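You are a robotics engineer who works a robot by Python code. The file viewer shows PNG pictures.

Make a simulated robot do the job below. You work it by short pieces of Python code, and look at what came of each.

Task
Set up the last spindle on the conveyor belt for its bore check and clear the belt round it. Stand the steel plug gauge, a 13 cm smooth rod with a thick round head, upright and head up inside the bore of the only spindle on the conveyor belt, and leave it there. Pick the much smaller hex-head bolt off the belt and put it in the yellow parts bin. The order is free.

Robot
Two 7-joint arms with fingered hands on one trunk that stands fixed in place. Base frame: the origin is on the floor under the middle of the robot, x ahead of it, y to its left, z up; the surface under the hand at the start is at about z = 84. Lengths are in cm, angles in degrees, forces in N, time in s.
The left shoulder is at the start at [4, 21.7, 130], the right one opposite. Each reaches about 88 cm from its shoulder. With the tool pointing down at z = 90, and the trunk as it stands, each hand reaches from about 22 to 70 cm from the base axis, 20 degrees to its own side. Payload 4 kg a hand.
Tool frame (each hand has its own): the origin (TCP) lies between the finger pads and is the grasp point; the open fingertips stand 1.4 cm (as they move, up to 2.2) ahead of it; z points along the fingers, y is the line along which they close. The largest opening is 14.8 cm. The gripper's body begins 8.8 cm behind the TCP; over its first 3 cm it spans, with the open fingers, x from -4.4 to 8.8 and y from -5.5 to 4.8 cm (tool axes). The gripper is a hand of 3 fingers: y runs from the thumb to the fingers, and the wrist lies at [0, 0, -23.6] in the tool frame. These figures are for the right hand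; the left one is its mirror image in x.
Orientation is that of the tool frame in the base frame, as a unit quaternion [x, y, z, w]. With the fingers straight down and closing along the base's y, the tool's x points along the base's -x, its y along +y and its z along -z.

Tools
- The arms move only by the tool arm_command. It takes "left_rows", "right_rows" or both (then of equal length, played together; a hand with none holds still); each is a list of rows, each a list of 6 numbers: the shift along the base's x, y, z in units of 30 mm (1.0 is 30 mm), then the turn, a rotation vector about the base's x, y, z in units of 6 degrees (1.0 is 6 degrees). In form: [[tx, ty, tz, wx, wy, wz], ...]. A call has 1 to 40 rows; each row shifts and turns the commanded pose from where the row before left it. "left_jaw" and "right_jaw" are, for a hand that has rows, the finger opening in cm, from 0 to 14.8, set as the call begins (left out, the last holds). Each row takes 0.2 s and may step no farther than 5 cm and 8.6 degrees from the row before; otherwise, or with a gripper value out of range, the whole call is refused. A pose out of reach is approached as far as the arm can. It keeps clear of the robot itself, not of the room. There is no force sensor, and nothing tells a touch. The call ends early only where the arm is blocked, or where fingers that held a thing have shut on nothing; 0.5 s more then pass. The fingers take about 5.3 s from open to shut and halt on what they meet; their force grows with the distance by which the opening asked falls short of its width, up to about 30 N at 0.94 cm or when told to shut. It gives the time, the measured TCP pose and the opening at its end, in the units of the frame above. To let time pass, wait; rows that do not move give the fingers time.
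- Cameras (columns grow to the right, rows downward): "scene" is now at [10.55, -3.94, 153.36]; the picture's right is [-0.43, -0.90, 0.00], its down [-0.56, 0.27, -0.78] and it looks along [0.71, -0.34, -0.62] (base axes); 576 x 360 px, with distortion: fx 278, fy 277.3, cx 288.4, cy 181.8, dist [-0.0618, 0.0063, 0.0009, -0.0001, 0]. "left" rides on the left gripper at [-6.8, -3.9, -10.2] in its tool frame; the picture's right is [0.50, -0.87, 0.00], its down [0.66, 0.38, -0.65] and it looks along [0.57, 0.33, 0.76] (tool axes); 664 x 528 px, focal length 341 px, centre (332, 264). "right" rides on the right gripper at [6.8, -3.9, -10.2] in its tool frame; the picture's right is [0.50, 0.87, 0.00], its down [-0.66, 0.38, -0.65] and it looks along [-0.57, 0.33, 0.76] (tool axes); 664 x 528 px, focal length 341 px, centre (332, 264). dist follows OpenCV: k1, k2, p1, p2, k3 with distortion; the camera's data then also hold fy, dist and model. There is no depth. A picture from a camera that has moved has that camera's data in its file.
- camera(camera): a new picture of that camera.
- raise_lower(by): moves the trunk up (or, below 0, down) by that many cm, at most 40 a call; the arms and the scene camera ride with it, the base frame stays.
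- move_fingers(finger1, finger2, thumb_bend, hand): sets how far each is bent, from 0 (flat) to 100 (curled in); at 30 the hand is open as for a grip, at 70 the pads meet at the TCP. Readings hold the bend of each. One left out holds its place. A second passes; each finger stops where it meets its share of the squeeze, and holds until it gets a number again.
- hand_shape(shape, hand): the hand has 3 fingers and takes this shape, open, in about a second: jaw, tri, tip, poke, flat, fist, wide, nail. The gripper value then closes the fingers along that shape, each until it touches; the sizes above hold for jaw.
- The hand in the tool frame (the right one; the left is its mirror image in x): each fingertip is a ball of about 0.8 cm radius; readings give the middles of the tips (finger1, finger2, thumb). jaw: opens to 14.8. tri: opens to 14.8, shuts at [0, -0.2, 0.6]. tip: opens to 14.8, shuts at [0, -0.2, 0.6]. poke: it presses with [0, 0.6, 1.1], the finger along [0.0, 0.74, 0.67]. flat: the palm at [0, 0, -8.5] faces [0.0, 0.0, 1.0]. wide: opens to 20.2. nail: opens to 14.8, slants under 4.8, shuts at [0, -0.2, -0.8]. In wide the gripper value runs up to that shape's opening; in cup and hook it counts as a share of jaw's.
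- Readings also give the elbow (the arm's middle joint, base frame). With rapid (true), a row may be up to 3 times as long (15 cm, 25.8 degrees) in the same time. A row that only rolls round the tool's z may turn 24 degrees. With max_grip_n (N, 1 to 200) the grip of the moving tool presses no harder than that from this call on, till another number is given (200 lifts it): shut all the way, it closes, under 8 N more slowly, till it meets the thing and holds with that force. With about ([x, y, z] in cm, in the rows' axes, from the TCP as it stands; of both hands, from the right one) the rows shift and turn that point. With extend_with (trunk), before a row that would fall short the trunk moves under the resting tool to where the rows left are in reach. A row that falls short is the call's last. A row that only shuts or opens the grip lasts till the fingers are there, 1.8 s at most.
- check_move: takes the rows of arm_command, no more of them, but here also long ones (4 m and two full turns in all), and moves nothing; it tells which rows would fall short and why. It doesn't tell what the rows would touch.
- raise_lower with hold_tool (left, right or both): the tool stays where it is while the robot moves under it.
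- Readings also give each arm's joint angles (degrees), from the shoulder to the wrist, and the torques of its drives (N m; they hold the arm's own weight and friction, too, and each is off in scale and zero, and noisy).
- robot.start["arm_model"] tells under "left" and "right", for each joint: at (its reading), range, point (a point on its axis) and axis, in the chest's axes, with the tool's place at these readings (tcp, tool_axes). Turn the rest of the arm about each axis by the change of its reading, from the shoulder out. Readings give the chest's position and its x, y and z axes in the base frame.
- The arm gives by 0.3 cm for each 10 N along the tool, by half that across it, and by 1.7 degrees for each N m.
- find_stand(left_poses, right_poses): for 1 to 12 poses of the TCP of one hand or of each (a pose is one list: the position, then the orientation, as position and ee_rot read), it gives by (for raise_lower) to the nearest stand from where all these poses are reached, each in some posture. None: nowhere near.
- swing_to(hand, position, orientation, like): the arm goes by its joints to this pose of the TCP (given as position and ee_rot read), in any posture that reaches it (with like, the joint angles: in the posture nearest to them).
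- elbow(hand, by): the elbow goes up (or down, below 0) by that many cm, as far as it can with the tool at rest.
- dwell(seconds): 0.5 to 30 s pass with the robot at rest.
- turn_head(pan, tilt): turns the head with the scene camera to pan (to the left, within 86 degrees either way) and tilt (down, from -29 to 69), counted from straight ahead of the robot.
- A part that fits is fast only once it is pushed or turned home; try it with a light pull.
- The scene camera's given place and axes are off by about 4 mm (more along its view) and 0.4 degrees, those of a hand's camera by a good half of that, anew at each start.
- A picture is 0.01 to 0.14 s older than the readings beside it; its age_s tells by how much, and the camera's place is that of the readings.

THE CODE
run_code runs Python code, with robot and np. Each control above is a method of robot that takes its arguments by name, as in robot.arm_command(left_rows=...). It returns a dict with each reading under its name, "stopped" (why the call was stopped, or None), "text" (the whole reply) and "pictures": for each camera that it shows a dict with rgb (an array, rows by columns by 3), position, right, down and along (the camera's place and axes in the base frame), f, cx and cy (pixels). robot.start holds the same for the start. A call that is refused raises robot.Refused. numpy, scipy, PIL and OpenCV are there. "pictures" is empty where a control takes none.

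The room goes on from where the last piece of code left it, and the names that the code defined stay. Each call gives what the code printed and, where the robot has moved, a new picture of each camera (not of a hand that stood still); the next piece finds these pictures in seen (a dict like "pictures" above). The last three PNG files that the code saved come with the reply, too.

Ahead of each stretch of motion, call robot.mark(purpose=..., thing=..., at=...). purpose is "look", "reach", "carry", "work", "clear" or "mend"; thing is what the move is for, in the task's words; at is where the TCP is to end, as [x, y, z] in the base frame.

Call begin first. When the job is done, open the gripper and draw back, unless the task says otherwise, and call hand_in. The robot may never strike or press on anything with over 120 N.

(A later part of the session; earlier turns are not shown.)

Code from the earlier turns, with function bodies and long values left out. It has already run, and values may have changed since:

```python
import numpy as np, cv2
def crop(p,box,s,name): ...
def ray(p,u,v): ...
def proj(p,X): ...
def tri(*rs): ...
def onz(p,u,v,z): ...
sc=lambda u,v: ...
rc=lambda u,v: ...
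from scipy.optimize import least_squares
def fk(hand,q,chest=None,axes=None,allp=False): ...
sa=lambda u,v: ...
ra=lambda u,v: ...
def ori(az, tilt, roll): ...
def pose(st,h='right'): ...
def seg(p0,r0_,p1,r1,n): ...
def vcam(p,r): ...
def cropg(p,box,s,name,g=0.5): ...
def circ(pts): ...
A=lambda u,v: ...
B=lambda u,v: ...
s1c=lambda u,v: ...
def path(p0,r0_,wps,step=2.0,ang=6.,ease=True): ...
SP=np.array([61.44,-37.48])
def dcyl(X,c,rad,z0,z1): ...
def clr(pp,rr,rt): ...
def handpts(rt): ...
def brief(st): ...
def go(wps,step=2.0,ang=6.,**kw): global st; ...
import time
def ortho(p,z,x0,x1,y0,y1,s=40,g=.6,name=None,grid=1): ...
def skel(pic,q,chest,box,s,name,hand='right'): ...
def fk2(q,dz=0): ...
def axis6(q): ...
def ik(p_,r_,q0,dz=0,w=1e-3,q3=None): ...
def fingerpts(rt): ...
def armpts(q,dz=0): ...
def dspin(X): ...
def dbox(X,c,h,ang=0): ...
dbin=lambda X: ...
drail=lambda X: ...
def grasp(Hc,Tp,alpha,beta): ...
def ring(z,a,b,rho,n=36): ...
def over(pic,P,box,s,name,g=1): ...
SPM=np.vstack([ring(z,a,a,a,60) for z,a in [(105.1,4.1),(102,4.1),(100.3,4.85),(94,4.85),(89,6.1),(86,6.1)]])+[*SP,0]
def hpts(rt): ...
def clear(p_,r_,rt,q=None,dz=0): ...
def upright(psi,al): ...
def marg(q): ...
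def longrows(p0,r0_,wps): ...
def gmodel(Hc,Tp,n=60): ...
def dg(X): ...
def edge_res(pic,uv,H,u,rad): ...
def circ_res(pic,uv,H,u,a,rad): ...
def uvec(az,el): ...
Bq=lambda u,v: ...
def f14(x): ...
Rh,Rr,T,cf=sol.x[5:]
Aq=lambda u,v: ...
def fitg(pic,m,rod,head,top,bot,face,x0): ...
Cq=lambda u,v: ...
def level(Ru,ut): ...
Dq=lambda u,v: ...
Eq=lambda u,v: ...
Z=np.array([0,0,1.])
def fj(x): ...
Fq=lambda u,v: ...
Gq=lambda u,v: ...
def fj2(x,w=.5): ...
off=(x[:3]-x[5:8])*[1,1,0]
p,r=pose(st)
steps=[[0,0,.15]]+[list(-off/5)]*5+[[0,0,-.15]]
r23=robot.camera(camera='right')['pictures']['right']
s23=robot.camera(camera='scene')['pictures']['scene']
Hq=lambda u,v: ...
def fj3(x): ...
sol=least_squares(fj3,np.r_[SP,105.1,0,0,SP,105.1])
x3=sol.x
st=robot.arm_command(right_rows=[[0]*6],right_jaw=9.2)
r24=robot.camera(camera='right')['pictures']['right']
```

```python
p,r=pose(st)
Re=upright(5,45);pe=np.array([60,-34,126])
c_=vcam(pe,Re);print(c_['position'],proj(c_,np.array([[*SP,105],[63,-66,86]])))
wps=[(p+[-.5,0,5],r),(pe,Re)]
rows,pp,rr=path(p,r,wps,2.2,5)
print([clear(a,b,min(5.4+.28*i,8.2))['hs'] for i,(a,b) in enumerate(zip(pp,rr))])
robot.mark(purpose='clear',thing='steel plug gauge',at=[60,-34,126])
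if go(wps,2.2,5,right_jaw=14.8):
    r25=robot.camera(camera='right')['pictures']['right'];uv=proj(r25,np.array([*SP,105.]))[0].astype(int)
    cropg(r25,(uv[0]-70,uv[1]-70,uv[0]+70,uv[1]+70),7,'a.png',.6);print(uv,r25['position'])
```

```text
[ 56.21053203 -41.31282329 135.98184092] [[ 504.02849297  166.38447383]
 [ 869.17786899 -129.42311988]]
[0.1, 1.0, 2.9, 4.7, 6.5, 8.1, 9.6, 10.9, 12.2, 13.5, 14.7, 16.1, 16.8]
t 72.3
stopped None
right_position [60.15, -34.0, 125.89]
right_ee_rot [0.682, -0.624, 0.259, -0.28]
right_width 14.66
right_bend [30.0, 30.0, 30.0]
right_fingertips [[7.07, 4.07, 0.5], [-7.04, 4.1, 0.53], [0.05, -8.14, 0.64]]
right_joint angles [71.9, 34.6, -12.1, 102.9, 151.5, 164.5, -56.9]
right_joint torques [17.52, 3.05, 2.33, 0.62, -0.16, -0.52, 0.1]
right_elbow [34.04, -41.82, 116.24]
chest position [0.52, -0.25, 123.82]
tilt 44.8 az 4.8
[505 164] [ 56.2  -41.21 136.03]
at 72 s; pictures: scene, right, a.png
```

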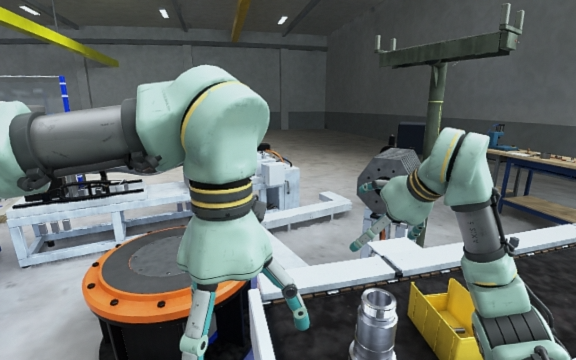

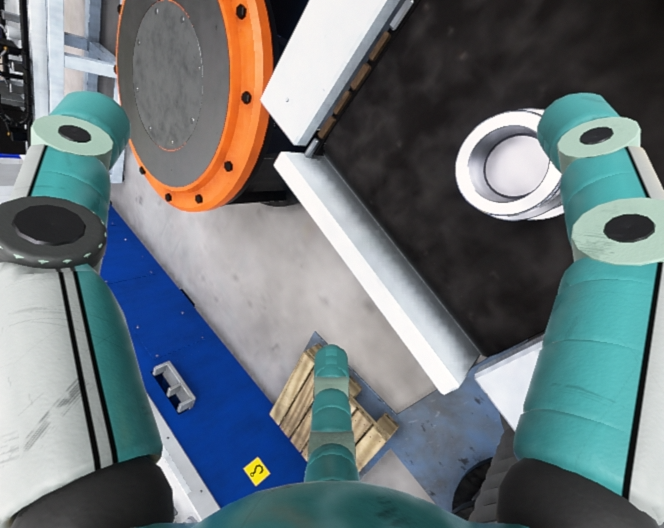

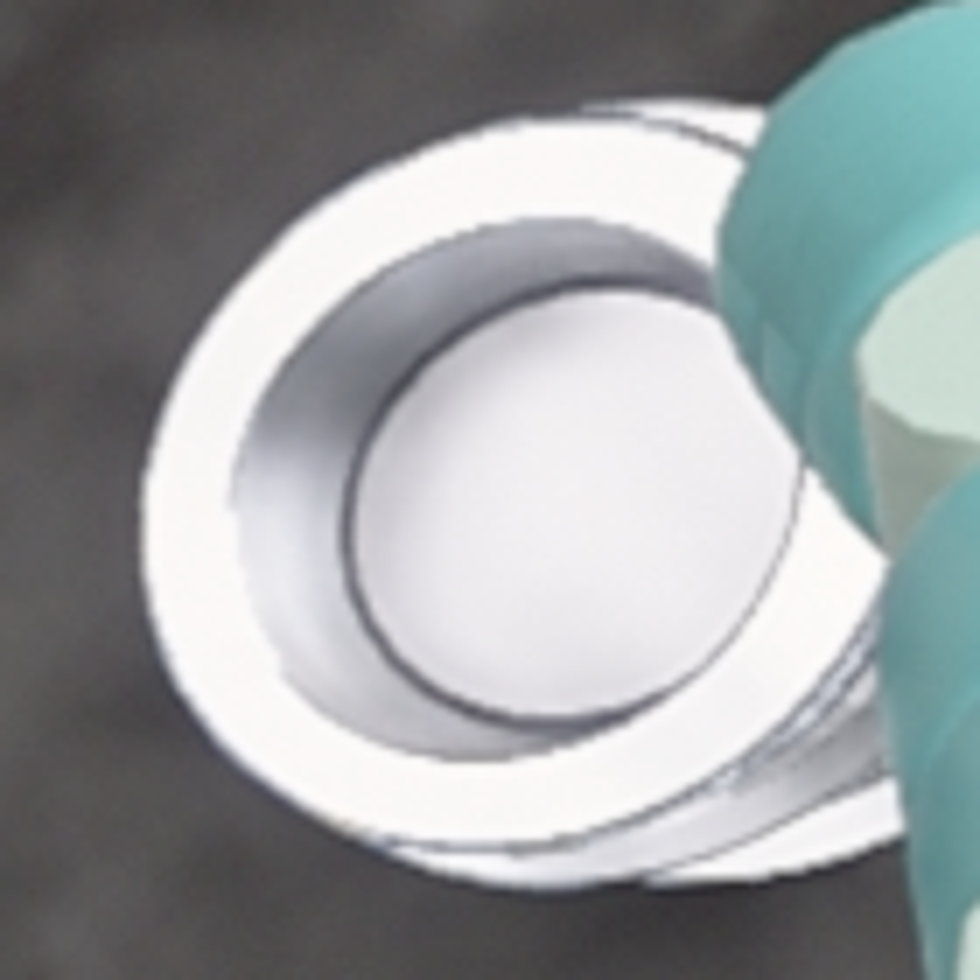

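```python
Iq=lambda u,v:(435+u/7,94+v/7)
face=[(720,315),(620,289),(520,310),(420,385),(365,475),(358,560),(395,645),(470,703),(560,717),(640,703)]
bo=[(700,265),(560,217),(420,250),(290,355),(234,490),(250,620),(340,725),(480,762),(620,728),(740,625),(803,480)]
print('bore',circ([onz(r25,*Iq(*q),105) for q in bo]))
for z in (96,97,98,99,100,101): print(z,circ([onz(r25,*Iq(*q),z) for q in face]))
s25=robot.camera(camera='scene')['pictures']['scene']
BINP=np.array([[74.95,-58.7,96],[73.1,-72.7,96],[49.8,-69.5,96],[51.9,-55.1,96]])
BINP=np.vstack([BINP[i]+(BINP[(i+1)%4]-BINP[i])*f for i in range(4) for f in np.linspace(0,1,15)])
over(s25,np.vstack([BINP,SPM[:60]]),(340,260,510,360),7,'b.png',.8)
print(onz(r24,300+660/4,135+560/4,100),onz(r24,300+660/4,135+560/4,99))
```

```text
bore (array([ 61.38, -37.46]), np.float64(5.93), np.float64(0.016))
96 (array([ 62.  , -36.98]), np.float64(5.95), np.float64(0.02))
97 (array([ 61.85, -37.09]), np.float64(5.81), np.float64(0.018))
98 (array([ 61.71, -37.19]), np.float64(5.65), np.float64(0.019))
99 (array([ 61.56, -37.3 ]), np.float64(5.51), np.float64(0.018))
100 (array([ 61.42, -37.41]), np.float64(5.36), np.float64(0.019))
101 (array([ 61.27, -37.51]), np.float64(5.21), np.float64(0.016))
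[ 63.93 -35.72 100.  ] [ 64.76 -34.93  99.  ]
at 72 s; pictures: b.png
```

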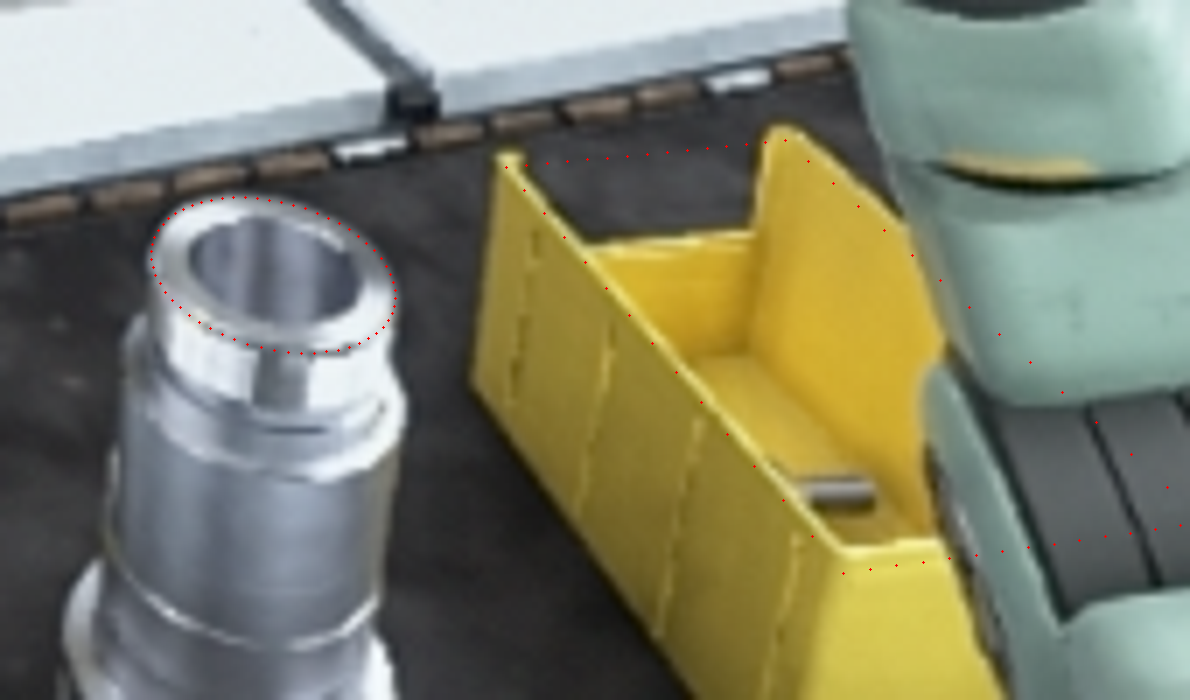

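Request:
hand_in()

```text
Handed in.
```

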